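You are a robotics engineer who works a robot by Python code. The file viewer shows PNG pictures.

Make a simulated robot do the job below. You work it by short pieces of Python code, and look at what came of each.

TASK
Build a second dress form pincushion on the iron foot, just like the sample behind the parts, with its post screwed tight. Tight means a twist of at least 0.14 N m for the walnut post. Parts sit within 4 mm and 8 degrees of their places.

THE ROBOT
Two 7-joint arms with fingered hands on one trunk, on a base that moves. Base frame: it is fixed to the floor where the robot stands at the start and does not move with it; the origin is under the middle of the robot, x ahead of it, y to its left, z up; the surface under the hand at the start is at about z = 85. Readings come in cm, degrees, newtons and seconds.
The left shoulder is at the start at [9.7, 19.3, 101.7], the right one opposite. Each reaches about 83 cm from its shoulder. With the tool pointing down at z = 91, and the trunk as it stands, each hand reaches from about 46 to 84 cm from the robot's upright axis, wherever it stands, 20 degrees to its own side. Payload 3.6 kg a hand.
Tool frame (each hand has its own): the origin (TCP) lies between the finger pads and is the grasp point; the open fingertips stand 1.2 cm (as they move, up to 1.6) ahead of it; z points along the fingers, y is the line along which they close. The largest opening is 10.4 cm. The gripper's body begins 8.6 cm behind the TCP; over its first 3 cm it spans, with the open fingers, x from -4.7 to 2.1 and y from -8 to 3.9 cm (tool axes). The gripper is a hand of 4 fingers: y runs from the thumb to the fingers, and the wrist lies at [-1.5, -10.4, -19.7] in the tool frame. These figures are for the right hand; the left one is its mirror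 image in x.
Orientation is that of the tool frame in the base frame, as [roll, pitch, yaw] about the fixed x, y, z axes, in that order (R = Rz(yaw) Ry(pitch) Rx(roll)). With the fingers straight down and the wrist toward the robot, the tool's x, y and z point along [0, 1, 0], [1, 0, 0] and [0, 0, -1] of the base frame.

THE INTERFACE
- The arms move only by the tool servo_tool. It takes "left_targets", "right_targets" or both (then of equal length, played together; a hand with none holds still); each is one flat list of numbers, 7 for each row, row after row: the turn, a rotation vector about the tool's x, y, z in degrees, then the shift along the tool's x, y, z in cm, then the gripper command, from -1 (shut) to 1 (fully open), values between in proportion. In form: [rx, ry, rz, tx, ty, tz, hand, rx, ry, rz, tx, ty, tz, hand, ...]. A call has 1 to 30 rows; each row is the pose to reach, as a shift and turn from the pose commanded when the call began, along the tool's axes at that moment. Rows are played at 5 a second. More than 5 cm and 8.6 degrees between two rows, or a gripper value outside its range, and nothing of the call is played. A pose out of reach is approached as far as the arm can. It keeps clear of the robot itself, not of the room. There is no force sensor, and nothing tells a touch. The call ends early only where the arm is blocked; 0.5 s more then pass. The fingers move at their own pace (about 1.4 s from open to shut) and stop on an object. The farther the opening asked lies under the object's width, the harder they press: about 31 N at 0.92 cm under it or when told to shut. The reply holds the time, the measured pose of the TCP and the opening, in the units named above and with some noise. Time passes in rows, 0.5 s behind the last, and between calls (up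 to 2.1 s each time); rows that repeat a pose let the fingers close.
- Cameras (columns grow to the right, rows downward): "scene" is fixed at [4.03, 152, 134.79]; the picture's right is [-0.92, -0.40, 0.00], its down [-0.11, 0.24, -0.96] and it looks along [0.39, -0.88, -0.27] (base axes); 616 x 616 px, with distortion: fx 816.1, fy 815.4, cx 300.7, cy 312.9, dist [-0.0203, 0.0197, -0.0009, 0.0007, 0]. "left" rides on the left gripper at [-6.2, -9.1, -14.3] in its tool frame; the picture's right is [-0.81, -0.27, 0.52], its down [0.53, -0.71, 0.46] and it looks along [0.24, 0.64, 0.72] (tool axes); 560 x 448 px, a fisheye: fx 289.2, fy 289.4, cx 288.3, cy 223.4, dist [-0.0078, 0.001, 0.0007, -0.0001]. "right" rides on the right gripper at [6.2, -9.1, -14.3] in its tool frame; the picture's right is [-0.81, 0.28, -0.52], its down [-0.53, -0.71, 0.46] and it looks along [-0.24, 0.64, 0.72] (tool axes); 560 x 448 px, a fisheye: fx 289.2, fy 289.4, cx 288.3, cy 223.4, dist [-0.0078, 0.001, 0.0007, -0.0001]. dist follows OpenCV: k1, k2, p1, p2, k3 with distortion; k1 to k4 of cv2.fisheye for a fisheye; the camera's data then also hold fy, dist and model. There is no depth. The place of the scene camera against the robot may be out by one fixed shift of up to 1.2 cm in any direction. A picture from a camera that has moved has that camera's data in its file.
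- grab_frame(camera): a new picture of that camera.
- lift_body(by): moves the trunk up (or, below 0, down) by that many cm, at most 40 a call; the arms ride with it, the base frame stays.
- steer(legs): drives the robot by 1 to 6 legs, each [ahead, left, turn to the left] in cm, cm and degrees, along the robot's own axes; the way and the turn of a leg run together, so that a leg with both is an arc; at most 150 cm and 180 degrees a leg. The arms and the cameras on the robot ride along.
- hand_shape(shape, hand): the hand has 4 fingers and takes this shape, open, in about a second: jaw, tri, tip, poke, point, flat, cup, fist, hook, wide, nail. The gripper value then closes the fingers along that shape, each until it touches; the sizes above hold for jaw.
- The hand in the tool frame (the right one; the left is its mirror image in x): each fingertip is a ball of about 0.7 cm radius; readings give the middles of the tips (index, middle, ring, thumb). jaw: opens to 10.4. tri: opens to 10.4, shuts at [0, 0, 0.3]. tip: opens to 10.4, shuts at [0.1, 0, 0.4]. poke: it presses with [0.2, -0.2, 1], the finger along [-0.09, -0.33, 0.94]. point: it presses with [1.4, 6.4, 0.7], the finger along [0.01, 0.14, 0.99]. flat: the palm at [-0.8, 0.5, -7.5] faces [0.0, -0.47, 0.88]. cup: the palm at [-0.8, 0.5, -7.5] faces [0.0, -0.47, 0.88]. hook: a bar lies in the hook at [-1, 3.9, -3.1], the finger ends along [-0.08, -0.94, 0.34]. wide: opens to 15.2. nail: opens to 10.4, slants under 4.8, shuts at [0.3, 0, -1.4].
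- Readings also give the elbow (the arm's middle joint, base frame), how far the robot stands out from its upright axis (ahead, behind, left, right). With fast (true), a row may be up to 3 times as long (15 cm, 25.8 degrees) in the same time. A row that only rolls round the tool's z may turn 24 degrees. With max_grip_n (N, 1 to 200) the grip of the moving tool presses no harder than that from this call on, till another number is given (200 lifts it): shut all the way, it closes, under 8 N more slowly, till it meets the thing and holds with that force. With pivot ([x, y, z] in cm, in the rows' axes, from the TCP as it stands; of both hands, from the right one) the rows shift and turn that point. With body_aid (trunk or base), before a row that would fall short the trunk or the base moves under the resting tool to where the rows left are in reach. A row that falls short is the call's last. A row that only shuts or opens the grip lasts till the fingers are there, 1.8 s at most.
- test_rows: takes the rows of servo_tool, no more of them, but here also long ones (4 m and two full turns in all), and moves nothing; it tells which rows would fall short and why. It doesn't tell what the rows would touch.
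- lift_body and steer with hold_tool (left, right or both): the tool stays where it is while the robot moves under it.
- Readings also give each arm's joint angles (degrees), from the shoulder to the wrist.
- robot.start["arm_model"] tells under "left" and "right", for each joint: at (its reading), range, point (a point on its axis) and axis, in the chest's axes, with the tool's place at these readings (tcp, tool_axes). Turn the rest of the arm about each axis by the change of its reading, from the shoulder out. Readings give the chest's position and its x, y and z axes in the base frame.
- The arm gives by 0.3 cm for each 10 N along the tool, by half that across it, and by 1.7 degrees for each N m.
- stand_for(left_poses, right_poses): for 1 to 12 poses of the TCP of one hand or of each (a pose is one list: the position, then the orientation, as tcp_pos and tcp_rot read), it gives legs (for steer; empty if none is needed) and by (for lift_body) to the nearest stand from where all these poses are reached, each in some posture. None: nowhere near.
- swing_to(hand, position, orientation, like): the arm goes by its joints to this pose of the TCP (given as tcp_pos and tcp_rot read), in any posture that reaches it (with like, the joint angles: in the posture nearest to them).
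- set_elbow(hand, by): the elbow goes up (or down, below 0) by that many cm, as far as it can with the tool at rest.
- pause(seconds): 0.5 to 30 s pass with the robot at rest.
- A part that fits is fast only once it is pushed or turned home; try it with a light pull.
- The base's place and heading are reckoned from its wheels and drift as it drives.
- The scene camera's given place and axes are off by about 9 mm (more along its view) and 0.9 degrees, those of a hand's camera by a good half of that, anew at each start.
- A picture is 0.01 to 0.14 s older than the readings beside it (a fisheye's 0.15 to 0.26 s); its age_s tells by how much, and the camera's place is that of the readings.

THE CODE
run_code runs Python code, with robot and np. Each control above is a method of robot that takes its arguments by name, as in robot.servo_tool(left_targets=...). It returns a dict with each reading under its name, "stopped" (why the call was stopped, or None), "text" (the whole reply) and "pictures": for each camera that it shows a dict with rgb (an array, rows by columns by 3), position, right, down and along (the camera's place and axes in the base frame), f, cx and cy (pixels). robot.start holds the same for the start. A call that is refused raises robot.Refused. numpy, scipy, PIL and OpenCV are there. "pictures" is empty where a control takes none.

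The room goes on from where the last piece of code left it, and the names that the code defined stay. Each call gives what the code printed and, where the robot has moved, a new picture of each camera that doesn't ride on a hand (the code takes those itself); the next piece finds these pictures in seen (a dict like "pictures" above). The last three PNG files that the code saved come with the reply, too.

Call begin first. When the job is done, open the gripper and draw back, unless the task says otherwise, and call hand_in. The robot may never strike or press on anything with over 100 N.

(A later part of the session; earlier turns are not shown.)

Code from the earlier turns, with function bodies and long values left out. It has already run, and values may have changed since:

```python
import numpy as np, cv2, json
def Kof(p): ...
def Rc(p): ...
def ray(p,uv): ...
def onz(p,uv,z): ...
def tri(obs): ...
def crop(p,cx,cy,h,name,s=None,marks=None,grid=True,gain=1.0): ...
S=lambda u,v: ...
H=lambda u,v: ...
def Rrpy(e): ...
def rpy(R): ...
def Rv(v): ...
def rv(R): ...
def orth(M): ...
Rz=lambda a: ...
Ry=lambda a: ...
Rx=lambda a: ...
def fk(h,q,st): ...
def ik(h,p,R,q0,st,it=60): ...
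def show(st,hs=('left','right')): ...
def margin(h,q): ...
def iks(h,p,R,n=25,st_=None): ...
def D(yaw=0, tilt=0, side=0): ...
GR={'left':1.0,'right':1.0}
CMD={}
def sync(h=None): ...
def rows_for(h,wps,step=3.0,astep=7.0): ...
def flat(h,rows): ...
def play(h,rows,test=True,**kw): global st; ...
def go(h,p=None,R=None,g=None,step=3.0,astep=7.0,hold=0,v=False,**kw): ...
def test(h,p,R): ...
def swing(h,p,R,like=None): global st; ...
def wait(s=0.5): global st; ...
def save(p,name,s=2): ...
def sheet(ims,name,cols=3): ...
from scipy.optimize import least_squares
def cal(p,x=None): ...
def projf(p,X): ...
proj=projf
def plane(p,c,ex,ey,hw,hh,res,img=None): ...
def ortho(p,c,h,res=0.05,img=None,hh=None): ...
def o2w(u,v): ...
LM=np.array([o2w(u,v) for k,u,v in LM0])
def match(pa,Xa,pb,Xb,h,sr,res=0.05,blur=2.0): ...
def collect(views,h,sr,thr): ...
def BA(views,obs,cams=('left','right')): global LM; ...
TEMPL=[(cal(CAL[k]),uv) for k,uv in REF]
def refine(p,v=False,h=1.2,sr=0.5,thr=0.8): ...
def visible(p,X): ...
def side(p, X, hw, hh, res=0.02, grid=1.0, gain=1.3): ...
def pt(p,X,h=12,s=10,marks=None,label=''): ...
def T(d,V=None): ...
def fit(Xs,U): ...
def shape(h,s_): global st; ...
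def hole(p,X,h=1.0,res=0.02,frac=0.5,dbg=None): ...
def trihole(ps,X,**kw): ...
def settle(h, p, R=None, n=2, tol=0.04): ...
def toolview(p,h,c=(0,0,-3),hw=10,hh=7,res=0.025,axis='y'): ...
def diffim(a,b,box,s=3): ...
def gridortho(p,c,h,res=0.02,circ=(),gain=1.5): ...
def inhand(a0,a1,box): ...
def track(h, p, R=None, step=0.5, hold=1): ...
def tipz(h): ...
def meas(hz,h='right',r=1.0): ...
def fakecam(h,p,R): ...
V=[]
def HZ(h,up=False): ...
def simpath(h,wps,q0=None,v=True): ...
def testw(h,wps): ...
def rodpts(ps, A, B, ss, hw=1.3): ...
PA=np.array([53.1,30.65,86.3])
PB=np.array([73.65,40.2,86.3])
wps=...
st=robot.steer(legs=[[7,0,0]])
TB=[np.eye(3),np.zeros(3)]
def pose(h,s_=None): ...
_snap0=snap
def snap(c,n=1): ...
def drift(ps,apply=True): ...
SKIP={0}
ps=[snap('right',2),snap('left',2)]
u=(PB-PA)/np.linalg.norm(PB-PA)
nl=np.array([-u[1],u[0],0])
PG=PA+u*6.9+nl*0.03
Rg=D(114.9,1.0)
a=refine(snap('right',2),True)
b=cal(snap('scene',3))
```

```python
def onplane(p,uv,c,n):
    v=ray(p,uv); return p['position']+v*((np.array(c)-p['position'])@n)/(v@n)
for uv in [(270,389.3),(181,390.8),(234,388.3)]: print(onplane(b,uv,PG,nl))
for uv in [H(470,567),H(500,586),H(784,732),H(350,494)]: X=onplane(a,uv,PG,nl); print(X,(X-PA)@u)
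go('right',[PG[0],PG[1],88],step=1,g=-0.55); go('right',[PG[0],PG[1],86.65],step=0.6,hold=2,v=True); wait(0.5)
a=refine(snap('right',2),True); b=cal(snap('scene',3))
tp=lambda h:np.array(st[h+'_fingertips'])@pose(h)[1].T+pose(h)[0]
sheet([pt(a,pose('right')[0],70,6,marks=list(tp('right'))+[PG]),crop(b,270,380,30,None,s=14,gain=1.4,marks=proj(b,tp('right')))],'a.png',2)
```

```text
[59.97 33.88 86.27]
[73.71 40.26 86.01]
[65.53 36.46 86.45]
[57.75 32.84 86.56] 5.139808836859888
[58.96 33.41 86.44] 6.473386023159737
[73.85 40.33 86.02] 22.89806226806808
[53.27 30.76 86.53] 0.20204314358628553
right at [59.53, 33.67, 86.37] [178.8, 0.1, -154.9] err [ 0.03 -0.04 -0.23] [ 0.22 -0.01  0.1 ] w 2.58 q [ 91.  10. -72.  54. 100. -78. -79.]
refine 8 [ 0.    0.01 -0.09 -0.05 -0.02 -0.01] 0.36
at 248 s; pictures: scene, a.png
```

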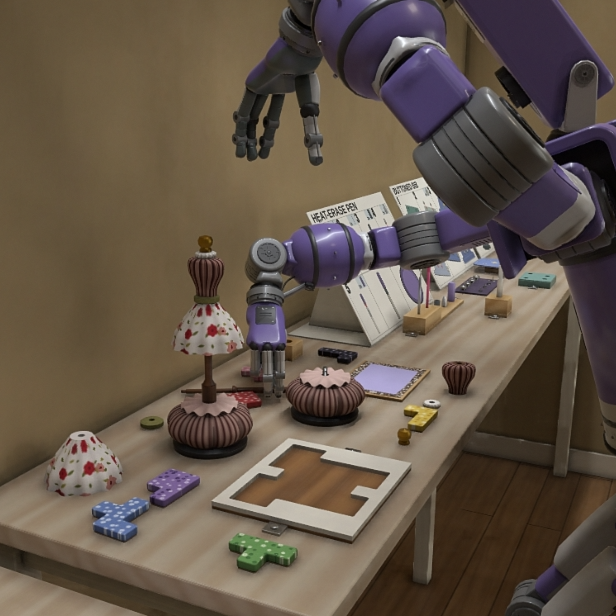

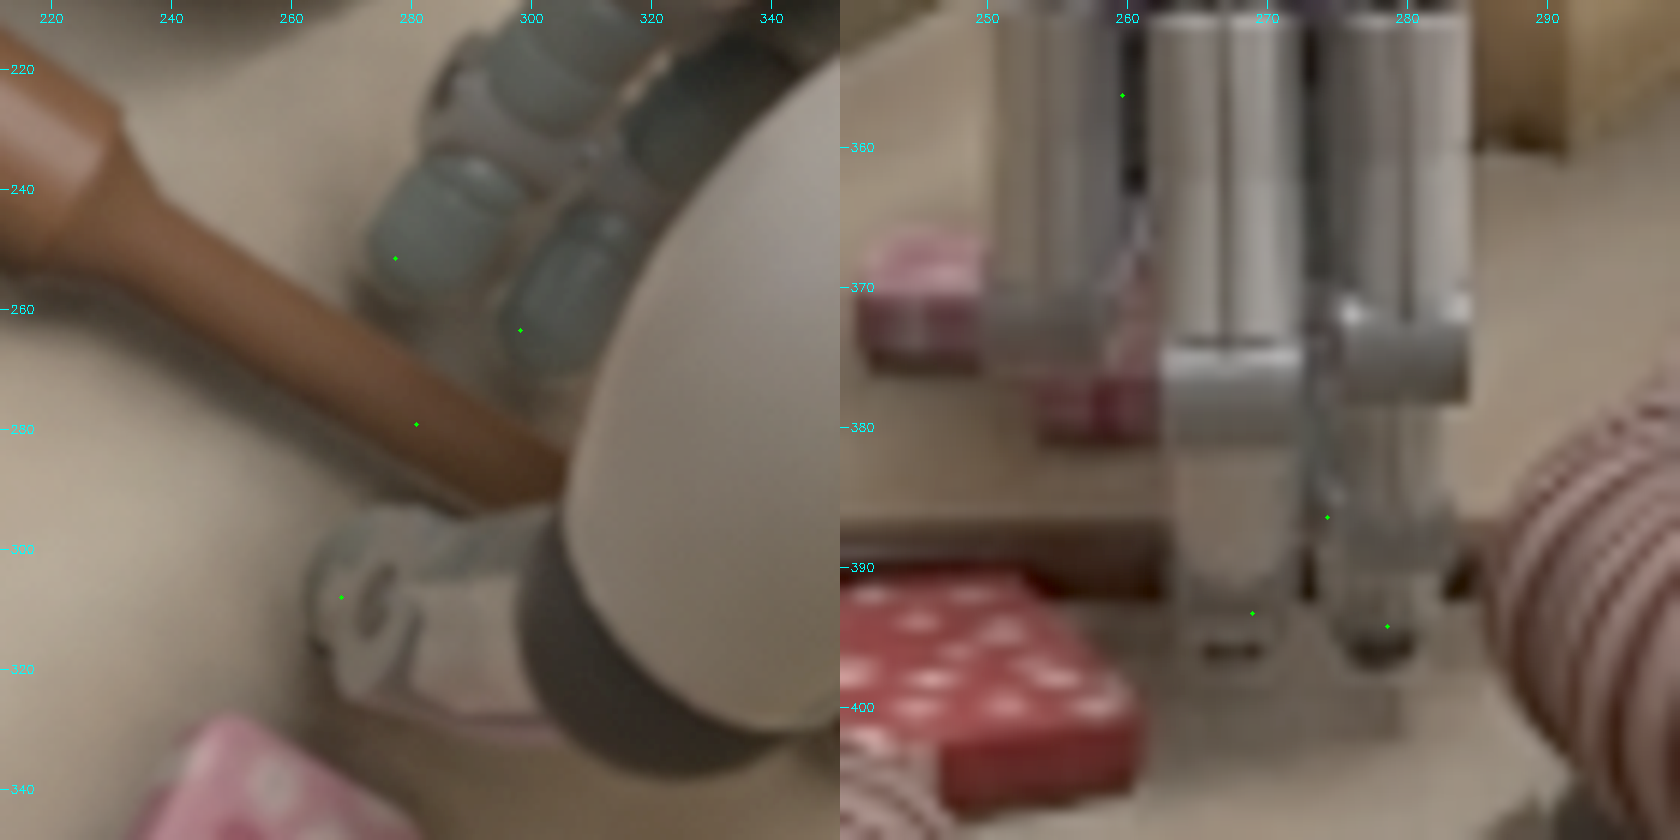

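```python
go('right',CMD['right'][0]+[0,0,0.15],hold=1,v=True)
go('right',g=-0.72,hold=2,max_grip_n=6); go('right',g=-1,hold=4,max_grip_n=6,v=True); print(st['right_fingertips'])
A0=snap('right',2)
go('right',g=-1,hold=3,max_grip_n=12,v=True); print(st['right_fingertips']); wait(1)
A1=snap('right',2)
go('right',CMD['right'][0]+[0,0,1.5],step=0.5,hold=1,v=True); print(st['right_fingertips']); wait(2)
A2=snap('right',2); wait(4); A3=snap('right',2); print(st['right_fingertips'])
sheet([diffim(A0,A1,(170,180,330,330),4),diffim(A1,A2,(170,180,330,330),4),diffim(A2,A3,(170,180,330,330),4)],'a.png',3)
```

```text
right at [59.56, 33.67, 86.61] [178.9, 0.1, -154.9] err [ 0.06 -0.04 -0.14] [ 0.13 -0.05  0.1 ] w 2.58 q [ 91.  10. -71.  54. 100. -78. -79.]
right at [59.56, 33.68, 86.65] [178.8, 0.1, -154.9] err [ 0.06 -0.03 -0.1 ] [ 0.22 -0.01  0.1 ] w 0.53 q [ 91.  10. -71.  54. 100. -78. -79.]
[[0.83, 0.89, 0.38], [-0.83, 0.9, 0.41], [-2.53, -0.69, -6.33], [-0.04, -1.21, 0.26]]
right at [59.61, 33.76, 86.62] [178.8, 0.1, -154.9] err [ 0.11  0.05 -0.13] [ 0.22 -0.01  0.1 ] w 0.28 q [ 91.  10. -71.  54. 100. -78. -79.]
[[0.94, 0.76, 0.35], [-0.94, 0.8, 0.33], [-2.61, -0.49, -6.5], [-0.03, -1.14, 0.35]]
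right at [59.53, 33.67, 88.11] [178.9, 0.1, -154.9] err [ 0.03 -0.04 -0.14] [ 0.13 -0.05  0.1 ] w 0.0 q [ 92.  11. -71.  56. 101. -79. -77.]
[[0.88, 0.27, 0.38], [-0.87, 0.37, 0.32], [-2.51, -0.55, -6.32], [-0.07, -0.45, 0.17]]
[[0.88, 0.27, 0.38], [-0.93, 0.31, 0.29], [-2.45, -0.38, -6.52], [0.05, -0.31, 0.09]]
at 261 s; pictures: scene, a.png
```

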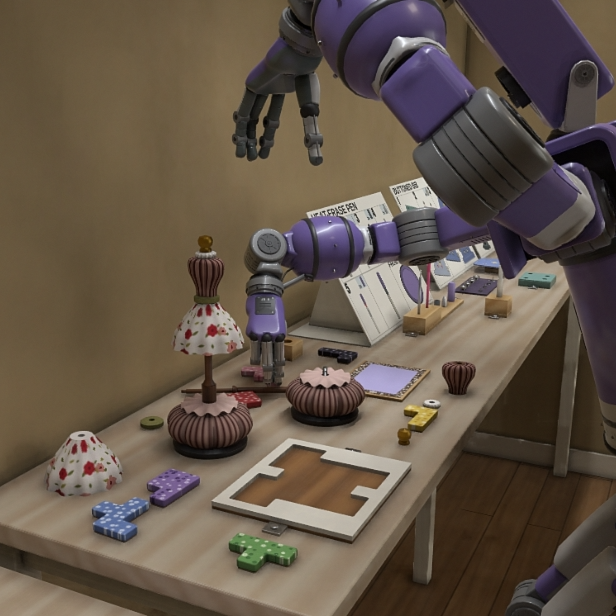

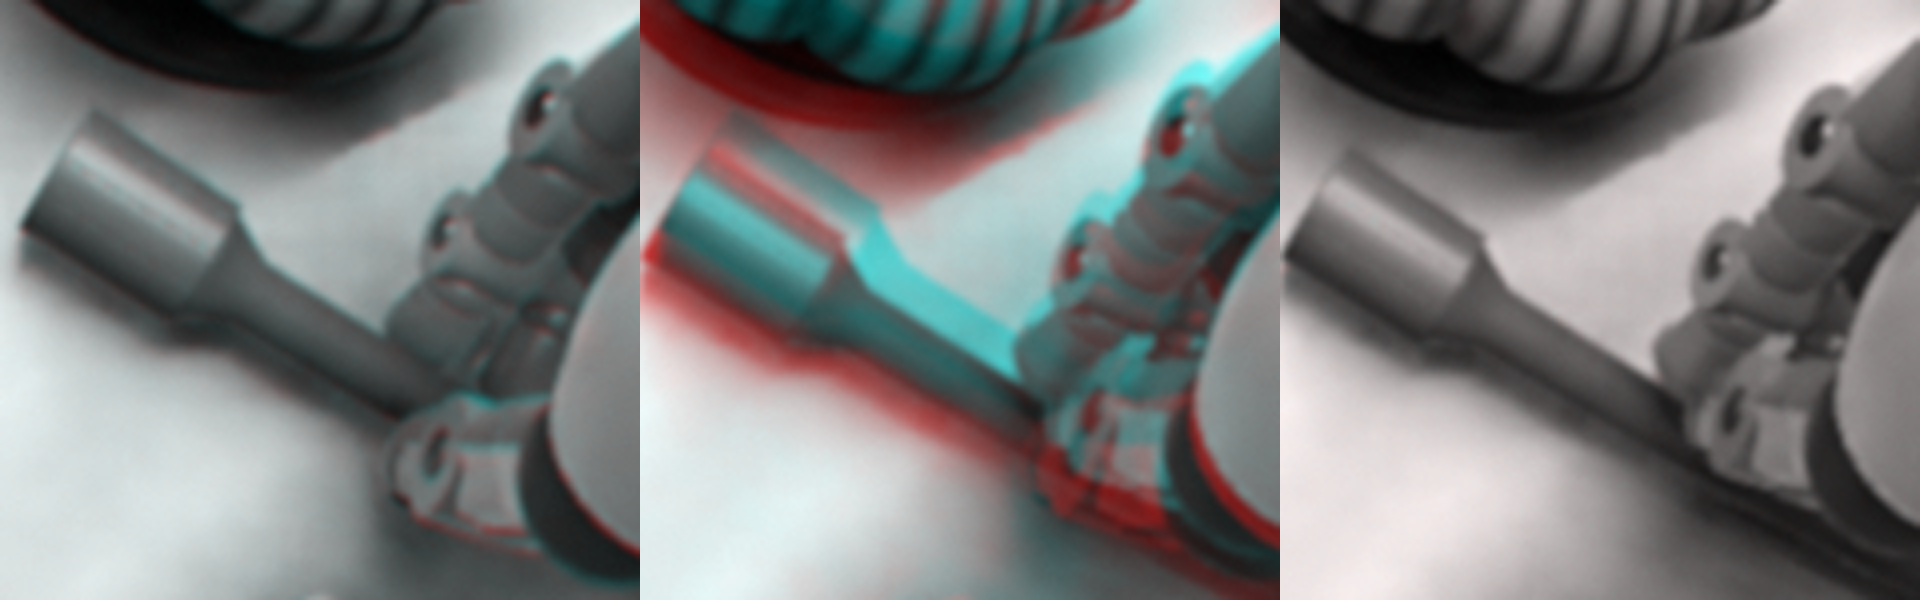

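```python
go('right',g=-0.55,hold=3,max_grip_n=5); wait(0.5)
a=refine(snap('right',2),True); b=cal(snap('scene',3))
sheet([gridortho(a,[60,34,86.3],9,0.025,gain=1.2),gridortho(V[2],[60,34,86.3],9,0.025,gain=1.2)],'a.png',2)
for uv in [(260,389.3),(181,390.8),(234,388.3)]: print(onplane(b,uv,PG,nl))
rodpts([a,a],PA,PB,[1.5,4.6])
```

```text
refine 7 [-0.02  0.01  0.02 -0.09 -0.06 -0.08] 0.21
[61.52 34.59 86.27]
[73.71 40.26 86.01]
[65.53 36.46 86.45]
1.5 [[-0.87 -0.87]
 [-0.57 -0.57]] [-0.65 -0.37]
4.6 [[-0.19 -0.19]
 [-0.57 -0.57]] [-0.14 -0.08]
at 263 s; pictures: scene, a.png
```

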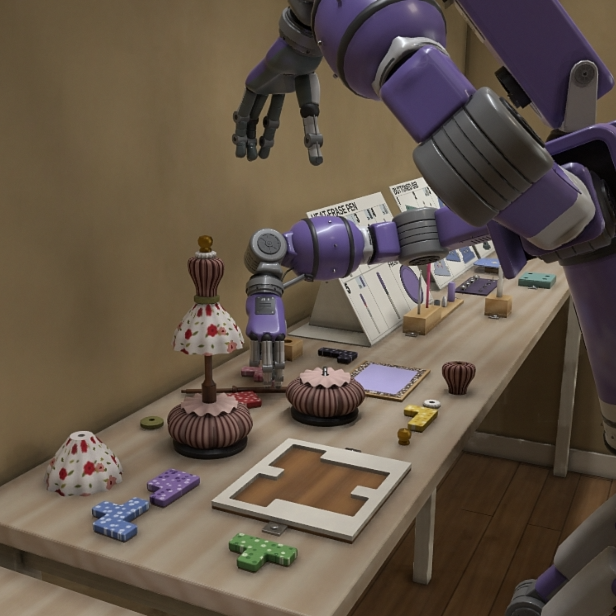

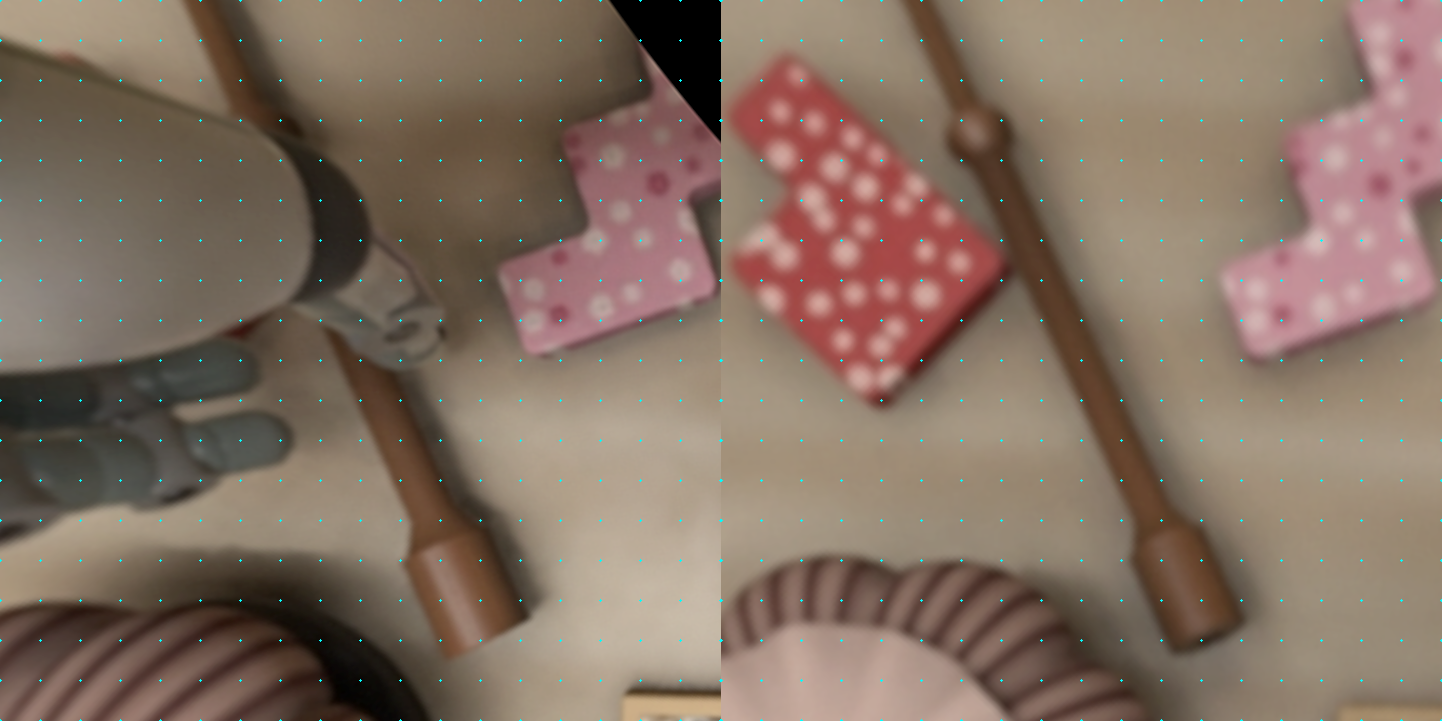

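```python
go('right',[PG[0],PG[1],86.38],step=0.6,hold=2,v=True)
print(pose('right')[0])
go('right',g=-1,hold=6,max_grip_n=5,v=True); print(st['right_fingertips'])
ims=[snap('right',2)]
def tips(h): t=np.array(st[h+'_fingertips']); return t[[0,1,3]].tolist()
for i in range(3):
    go('right',CMD['right'][0]+[0,0,0.4],hold=1); print(pose('right')[0],st['right_gripper_width'],tips('right')); ims.append(snap('right',2))
for i in range(2):
    wait(3); print(st['right_gripper_width'],tips('right')); ims.append(snap('right',2))
sheet([crop(p,250,255,75,None,s=4,gain=1.4) for p in ims],'a.png',3)
```

```text
right at [59.58, 33.69, 86.3] [178.9, 0.1, -154.9] err [ 0.08 -0.02 -0.03] [ 0.13 -0.05  0.1 ] w 2.34 q [ 91.  11. -73.  54. 102. -77. -80.]
[59.42 33.56 86.35]
right at [59.59, 33.67, 86.34] [178.9, 0.1, -154.9] err [ 0.09 -0.04  0.01] [ 0.13 -0.05  0.1 ] w 0.33 q [ 91.  11. -73.  54. 102. -77. -80.]
[[0.91, 0.89, 0.48], [-0.9, 1.07, 0.36], [-2.48, -0.63, -6.31], [-0.03, -1.31, 0.39]]
[59.28 33.54 86.66] 0.33 [[0.91, 0.89, 0.48], [-0.9, 1.07, 0.36], [-0.08, -1.28, 0.39]]
[59.44 33.53 87.04] 0.33 [[0.91, 0.89, 0.48], [-0.9, 1.07, 0.36], [-0.08, -1.28, 0.39]]
[59.35 33.56 87.48] 0.47 [[0.91, 0.89, 0.48], [-0.9, 1.07, 0.36], [-0.01, -1.31, 0.24]]
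0.47 [[0.91, 0.89, 0.48], [-0.9, 1.07, 0.36], [-0.01, -1.31, 0.24]]
0.39 [[0.91, 0.89, 0.48], [-0.9, 1.07, 0.36], [-0.04, -1.26, 0.47]]
at 275 s; pictures: scene, a.png
```

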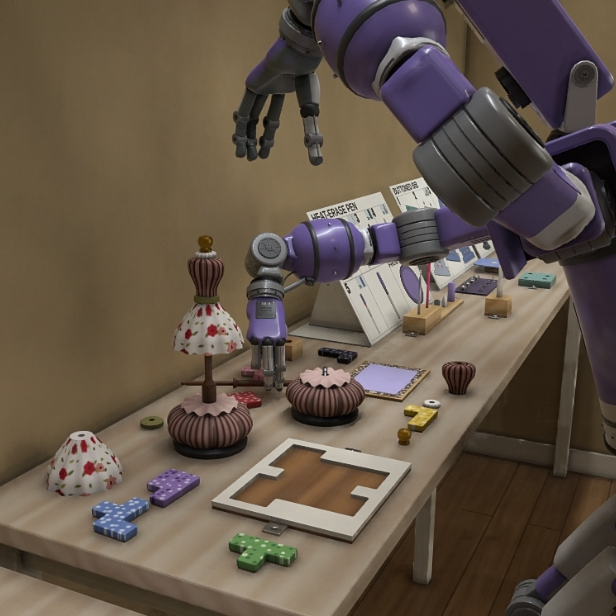

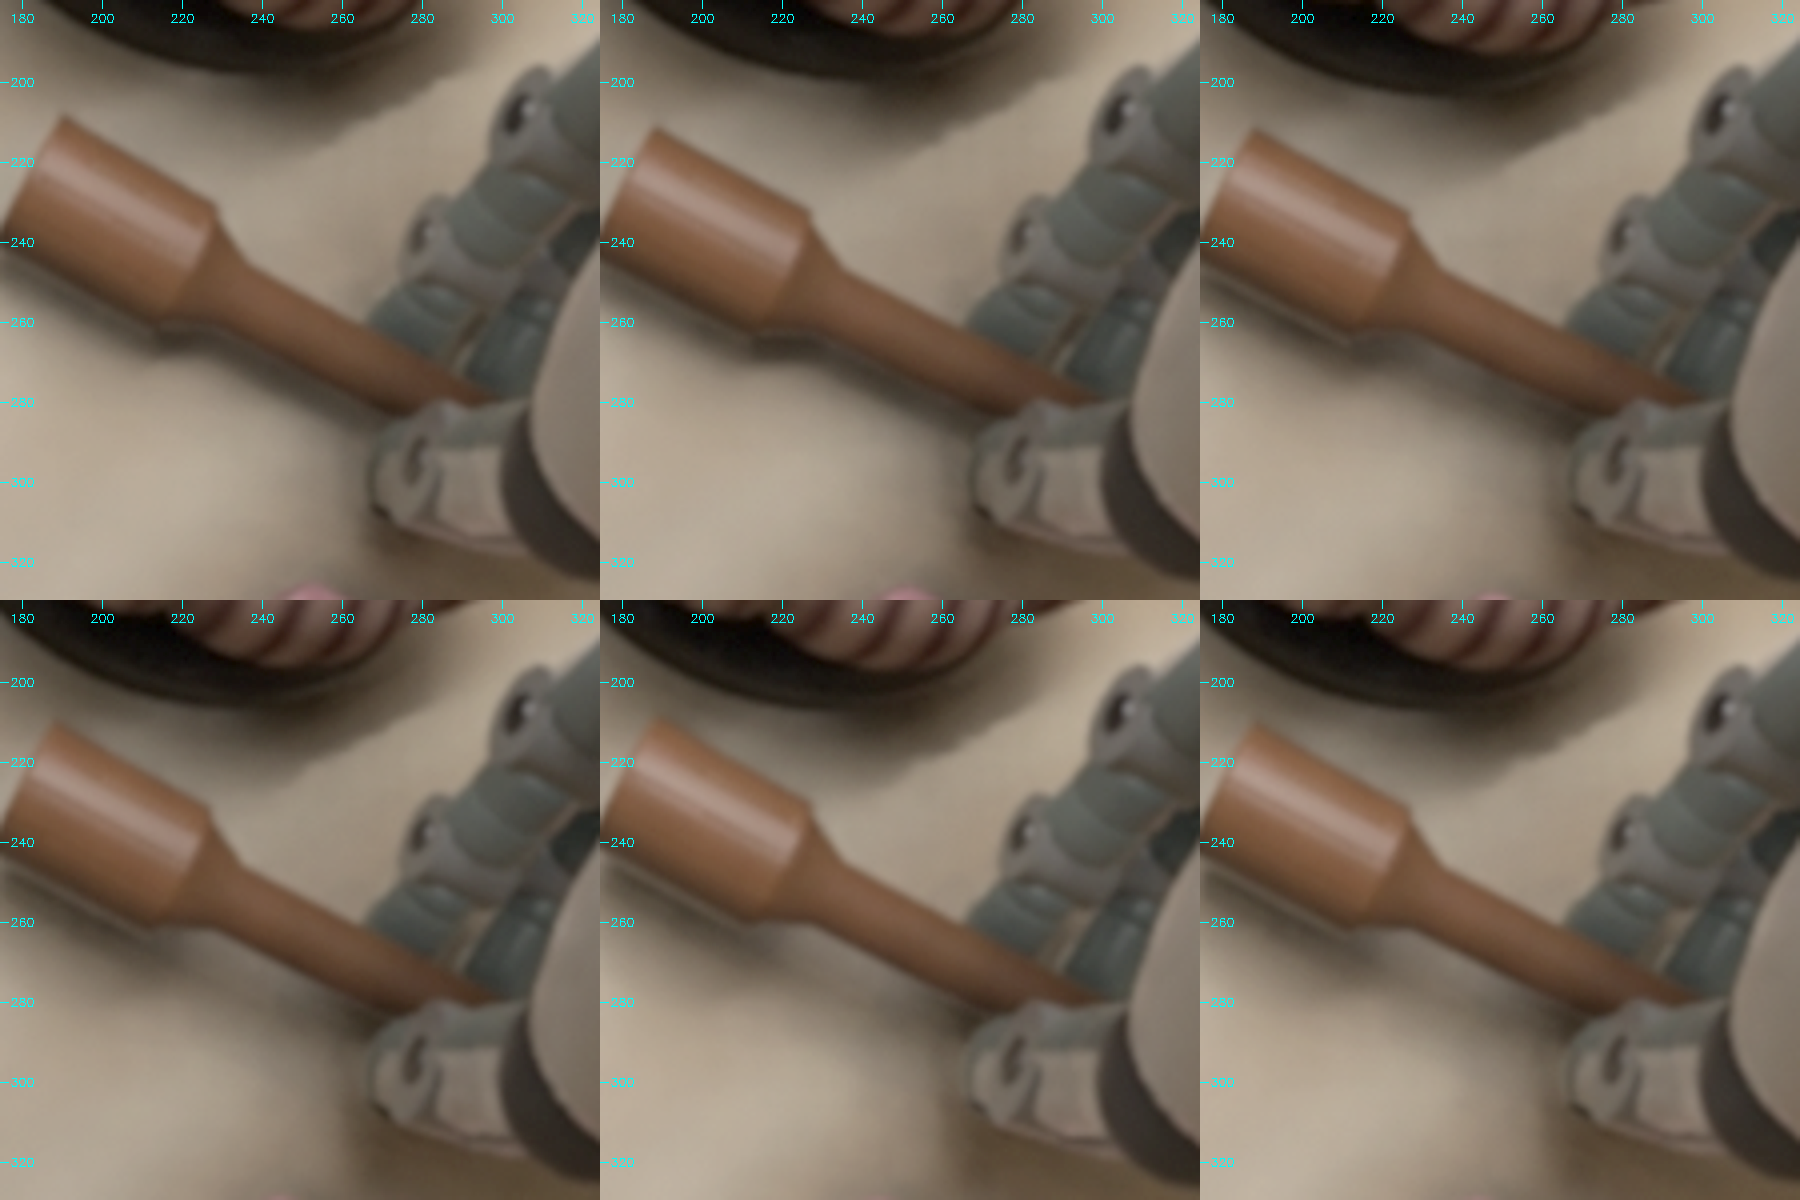

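```python
def brown(p):
    a=p['rgb'].astype(np.float32); return np.clip(((a[...,0]-a[...,1])/(a[...,0]+5)-0.17)/0.1,0,1)
def rodpix(p,us=(195,215,240,255)):
    w=brown(p); out=[]
    for u_ in us:
        v0=int(234+(u_-195)*0.57); hw=24 if u_<225 else 14; c=w[v0-hw:v0+hw,u_-2:u_+3].mean(1); out.append(((c*np.arange(v0-hw,v0+hw)).sum()/c.sum()))
    return np.array(out)
for p in ims: print(rodpix(p))
for i in range(4):
    wait(5); p=snap('right',2); print(st['time'],rodpix(p),st['right_gripper_width'],tips('right'))
for i in range(2):
    go('right',CMD['right'][0]+[0,0,0.5],hold=1);go('right',CMD['right'][0]-[0,0,0.5],hold=1); p=snap('right',2); print(st['time'],rodpix(p),st['right_gripper_width'],tips('right'))
```

```text
[232.52 243.03 257.57 265.46]
[236.06 245.79 259.24 266.77]
[236.64 245.78 259.22 266.85]
[234.74 243.89 258.14 265.96]
[232.76 242.6  257.31 265.32]
[234.83 244.03 258.31 265.98]
279.6 [232.41 242.43 257.02 264.87] 0.53 [[0.91, 0.89, 0.48], [-0.9, 1.07, 0.36], [0.0, -1.26, 0.32]]
284.6 [235.19 244.61 258.66 266.44] 0.5 [[0.91, 0.89, 0.48], [-0.94, 0.98, 0.25], [0.0, -1.32, 0.24]]
289.6 [235.27 244.73 258.67 266.34] 0.5 [[0.91, 0.89, 0.48], [-0.94, 0.98, 0.25], [0.0, -1.32, 0.24]]
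294.6 [238.55 246.84 260.71 268.26] 0.28 [[0.98, 0.68, 0.54], [-0.77, 0.98, 0.46], [-0.02, -1.36, 0.39]]
295.8 [233.7  243.36 258.47 266.53] 0.3 [[1.0, 0.72, 0.5], [-0.89, 0.95, 0.39], [0.07, -1.29, 0.36]]
297.0 [234.71 243.87 258.95 266.71] 0.4 [[1.0, 0.72, 0.5], [-0.89, 0.95, 0.39], [-0.02, -1.28, 0.33]]
at 297 s; pictures: scene
```

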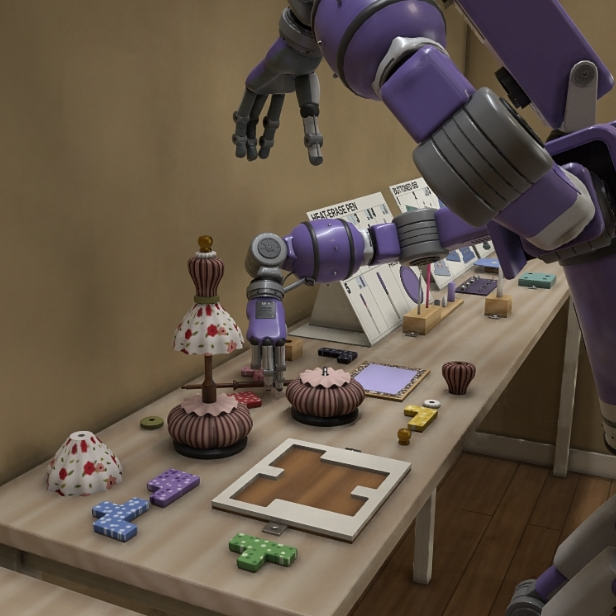

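```python
def watch(n,dt=0.5):
    for i in range(n):
        wait(dt); p=snap('right'); print(st['time'],rodpix(p),st['right_gripper_width'],tips('right'))
watch(5)
go('right',hold=2,max_grip_n=3); print('3N'); watch(8)
b=cal(snap('scene',3)); a=snap('right',2)
sheet([crop(a,250,255,75,None,s=5,gain=1.4),crop(b,245,380,70,None,s=6,gain=1.4)],'a.png',2)
```

```text
297.5 [234.85 244.02 258.86 266.75] 0.4 [[1.0, 0.72, 0.5], [-0.89, 0.95, 0.39], [-0.02, -1.28, 0.33]]
298.0 [234.85 243.93 258.87 266.72] 0.4 [[1.0, 0.72, 0.5], [-0.89, 0.95, 0.39], [-0.02, -1.28, 0.33]]
298.5 [234.8  244.   258.98 266.79] 0.4 [[1.0, 0.72, 0.5], [-0.89, 0.95, 0.39], [-0.02, -1.28, 0.33]]
299.1 [234.81 243.97 258.93 266.77] 0.4 [[1.0, 0.72, 0.5], [-0.89, 0.95, 0.39], [-0.02, -1.28, 0.33]]
299.6 [234.82 244.03 258.95 266.69] 0.4 [[1.0, 0.72, 0.5], [-0.89, 0.95, 0.39], [-0.02, -1.28, 0.33]]
3N
301.1 [235.37 244.48 259.32 266.99] 0.38 [[0.85, 0.82, 0.53], [-0.74, 0.96, 0.37], [0.03, -1.4, 0.36]]
301.6 [232.41 242.47 258.26 266.4 ] 0.44 [[0.85, 0.82, 0.53], [-0.74, 0.96, 0.37], [-0.03, -1.38, 0.31]]
302.1 [232.43 242.56 257.99 266.15] 0.51 [[0.98, 0.78, 0.56], [-0.89, 0.98, 0.4], [-0.06, -1.26, 0.28]]
302.6 [232.88 242.88 257.99 266.02] 0.51 [[0.98, 0.78, 0.56], [-0.89, 0.98, 0.4], [-0.06, -1.26, 0.28]]
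303.1 [233.15 242.97 257.98 265.94] 0.51 [[0.98, 0.78, 0.56], [-0.89, 0.98, 0.4], [-0.06, -1.26, 0.28]]
303.6 [233.01 242.91 257.96 266.06] 0.51 [[0.98, 0.78, 0.56], [-0.89, 0.98, 0.4], [-0.06, -1.26, 0.28]]
304.1 [232.9  242.79 257.91 266.03] 0.51 [[0.98, 0.78, 0.56], [-0.89, 0.98, 0.4], [-0.06, -1.26, 0.28]]
304.6 [233.02 242.78 257.9  266.1 ] 0.51 [[0.98, 0.78, 0.56], [-0.89, 0.98, 0.4], [-0.06, -1.26, 0.28]]
at 305 s; pictures: scene, a.png
```

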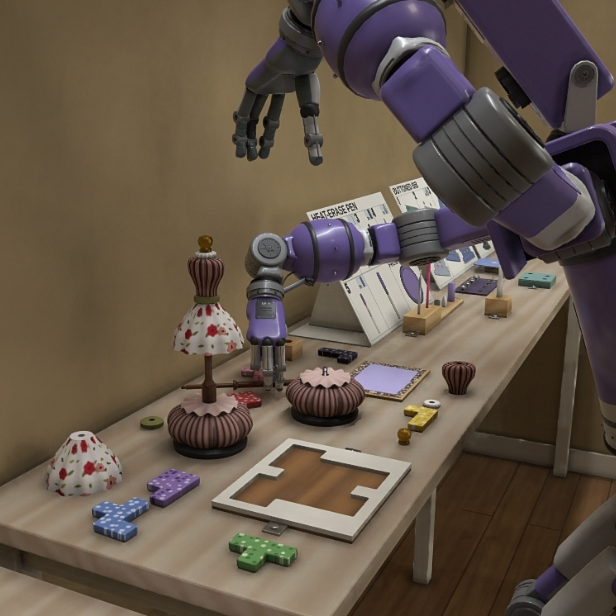

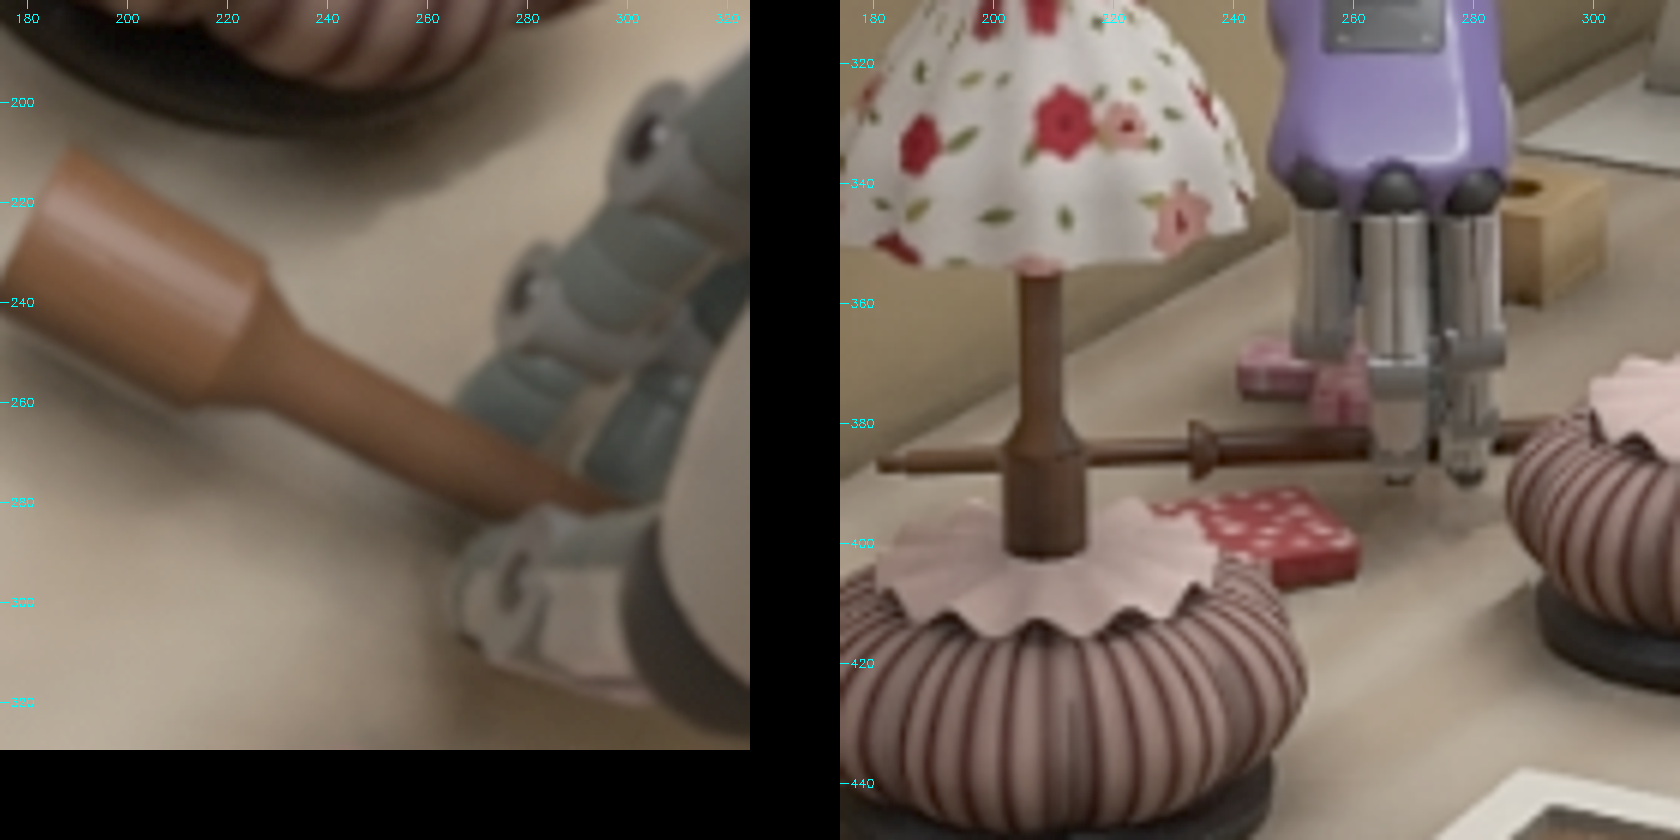

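```python
R0=CMD['right'][1]; R1=HZ(25)
def slerp(Ra,Rb,f): return Rv(rv(Rb@Ra.T)*f)@Ra
def chk():
    p=snap('right'); print(st['time'],pose('right')[0],rodpix(p),st['right_gripper_width'],tips('right'),np.round(st['right_joint angles']))
    return p
go('right',CMD['right'][0]+[0,0,2.5],step=0.8); chk()
go('right',[60,30,95],slerp(R0,R1,0.15),step=1.2,astep=4); chk()
go('right',[59,29,98],slerp(R0,R1,0.55),step=1.2,astep=4); chk()
go('right',[57,30,102],R1,step=1.2,astep=4,hold=1); a=chk(); save(a,'r.png')
```

```text
305.8 [59.24 33.54 89.95] [231.9  241.57 257.95 265.67] 0.72 [[0.89, 0.8, 0.35], [-0.89, 0.98, 0.4], [-0.12, -1.27, 0.33]] [ 94.  12. -71.  59. 102. -79. -75.]
307.4 [60.03 29.95 95.09] [232.91 242.63 258.01 266.4 ] 0.54 [[0.97, 0.82, 0.32], [-0.89, 0.98, 0.4], [0.0, -1.32, 0.31]] [ 94.  26. -68.  80. 100. -72. -73.]
309.8 [59.07 28.92 97.95] [233.2  243.57 258.19 266.35] 0.54 [[0.97, 0.82, 0.32], [-0.89, 0.98, 0.4], [0.0, -1.32, 0.31]] [ 80.  44. -63. 110.  83. -42. -80.]
312.3 [ 56.98  30.   102.02] [232.97 242.52 258.18 266.32] 0.54 [[0.97, 0.82, 0.32], [-0.89, 0.98, 0.4], [0.0, -1.32, 0.31]] [ 65.  51. -66. 120.  64.  -0. -98.]
at 312 s; pictures: scene, r.png
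```

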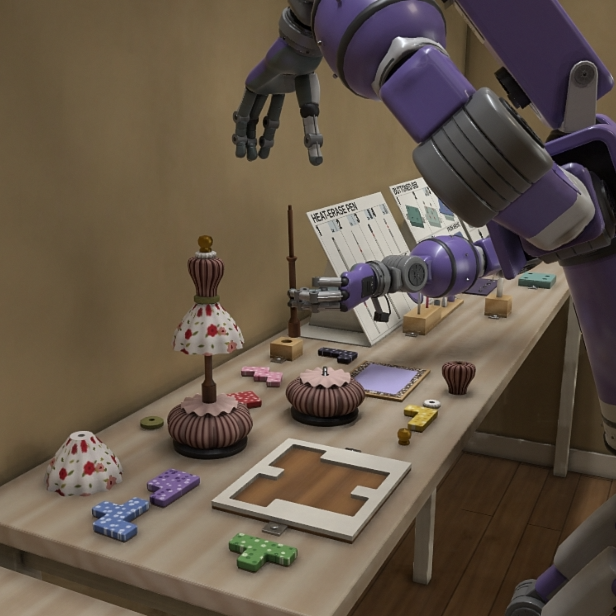

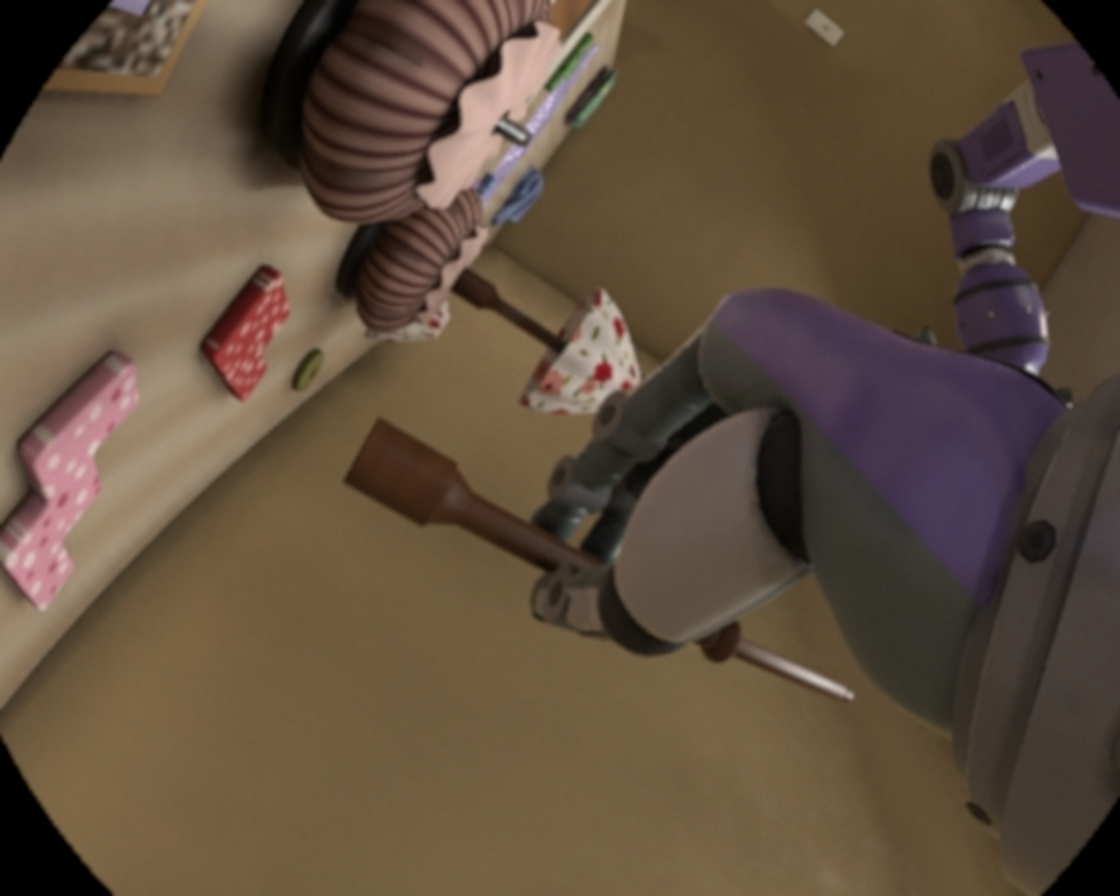

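```python
go('right',[48.6,37.7,101.8],step=1.2,astep=4,hold=2); a=chk()
a=refine(snap('right',3),True); b=cal(snap('scene',4))
sheet([side(a,[48.45,37.78,95],3,4.5,0.01),side(b,[48.45,37.78,95],3,4.5,0.01)],'a.png',2)
sheet([side(a,[48.45,37.78,105],4,14,0.03),side(b,[48.45,37.78,105],4,14,0.03)],'b.png',2)
```

```text
314.9 [ 48.72  37.79 101.72] [231.02 242.24 255.64 265.19] 0.55 [[0.87, 0.79, 0.45], [-0.89, 0.98, 0.4], [0.03, -1.29, 0.29]] [ 36.  29. -46. 132.  35. -25. -94.]
few 0
at 315 s; pictures: scene, a.png, b.png
```

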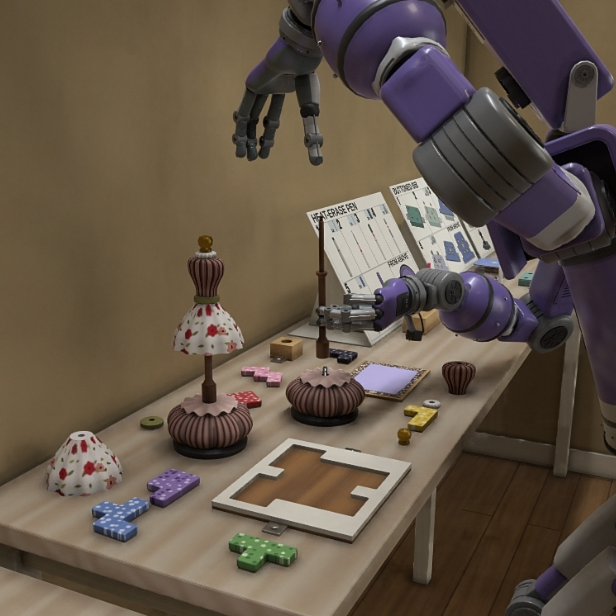

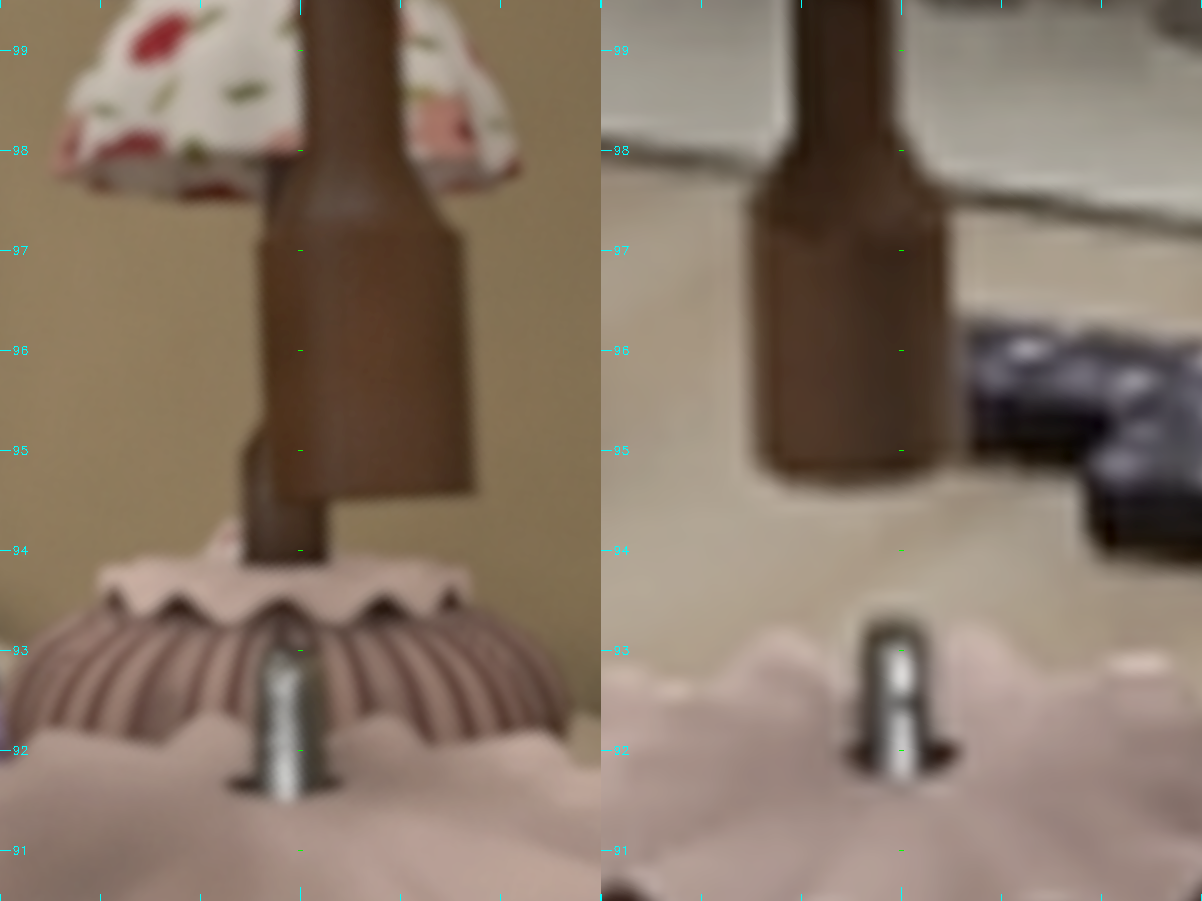

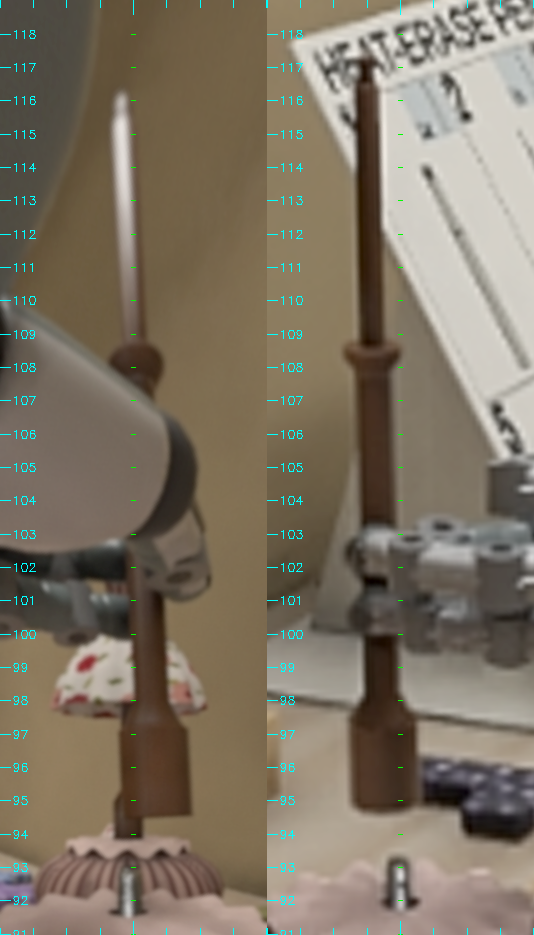

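```python
from scipy.ndimage import gaussian_filter1d
def exof(p,X):
    d=np.array(X,float)-p['position']; d[2]=0; d/=np.linalg.norm(d); return np.array([d[1],-d[0],0])
def latoff(p,X,r,hh,sr=0.6,res=0.01,tol=0.12):
    ex=exof(p,X); g=plane(p,X,ex,[0,0,-1],r+sr+0.3,hh,res).astype(float); g=np.log(g+15)
    G=np.linalg.norm(gaussian_filter1d(g,4,axis=1,order=1),axis=2); G=np.sqrt(G).mean(0); n=len(G)//2; best=(-1,)
    for rr in np.arange(r*(1-tol),r*(1+tol),res/2):
        for u_ in np.arange(-sr,sr,res):
            s_=np.interp(n+(u_-rr)/res,np.arange(len(G)),G)*np.interp(n+(u_+rr)/res,np.arange(len(G)),G)
            if s_>best[0]: best=(s_,u_,rr)
    return best[1],best[2],ex
def locate(ps,X,r,hh,sr=0.6,v=True):
    X=np.array(X,float)
    for it in range(2):
        o=[latoff(p,X,r,hh,sr if it==0 else 0.3) for p in ps]; d=np.linalg.lstsq(np.array([k[2][:2] for k in o]),np.array([k[0] for k in o]),rcond=None)[0]; X=X+[d[0],d[1],0]
    if v: print('  loc',X,[(round(k[0],2),round(k[1],2)) for k in o])
    return X
print(st['right_elbow'])
st=robot.set_elbow(hand='right',by=8); show(st,['right']); a=chk()
go('right',CMD['right'][0]+[-0.67,0,0],Rv([4.8,0.3,0])@CMD['right'][1],step=0.5,astep=2,hold=2); a=chk()
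def look():
    global a,b
    a=cal(snap('right',3)); b=cal(snap('scene',4)); z=pose('right')[0][2]
    B_=locate([a,b],[48.45,37.78,z-5.6],1.0,0.8); T_=locate([a,b],[48.45,37.78,z+11.5],0.4,1.5,sr=0.8); S_=locate([a,b],[48.45,37.78,92.4],0.35,0.35,sr=0.3)
    d=(T_-B_)/(T_-B_)[2]; bot=B_-d*1.3
    print('tilt deg',np.degrees(d[:2]),'bottom-stud',bot[:2]-S_[:2]); 
    sheet([side(a,[48.45,37.78,94.5],3,4,0.01),side(b,[48.45,37.78,94.5],3,4,0.01),side(a,[48.45,37.78,105],4,14,0.035),side(b,[48.45,37.78,105],4,14,0.035)][:2]+[np.hstack([side(a,[48.45,37.78,105],4,14,0.035),side(b,[48.45,37.78,105],4,14,0.035)])],'a.png',3)
    return d,bot,S_
d,bot,S_=look()
```

```text
[20.98, -2.9, 93.46]
t 316.4 stopped None base [6.62, 29.58, -0.1] chest [11.45, 29.73, 121.43] [0.9081, 0.0043, -0.4188]
  right [48.89, 37.9, 101.65] [-64.4, 89.6, -39.1] w 0.55 q [60.1, 41.4, -72.2, 131.9, -17.9, -20.4, -27.5] elb [28.45, -8.04, 100.44]
316.4 [ 48.74  37.79 101.7 ] [230.95 242.32 255.78 265.2 ] 0.55 [[0.87, 0.79, 0.45], [-0.89, 0.98, 0.4], [0.03, -1.29, 0.29]] [ 60.  41. -72. 132. -18. -20. -28.]
318.1 [ 48.06  37.7  101.6 ] [232.63 245.42 258.1  266.07] 0.55 [[0.87, 0.79, 0.45], [-0.89, 0.98, 0.4], [0.03, -1.29, 0.29]] [ 52.  40. -66. 131. -23. -16. -26.]
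  loc [48.43 38.16 96.  ] [(np.float64(-0.01), np.float64(1.04)), (np.float64(-0.07), np.float64(1.05))]
  loc [ 48.26  38.34 113.1 ] [(np.float64(-0.01), np.float64(0.35)), (np.float64(0.0), np.float64(0.35))]
  loc [48.46 38.24 92.4 ] [(np.float64(0.0), np.float64(0.35)), (np.float64(-0.12), np.float64(0.31))]
tilt deg [-0.56  0.6 ] bottom-stud [-0.02 -0.09]
at 318 s; pictures: scene, a.png
```

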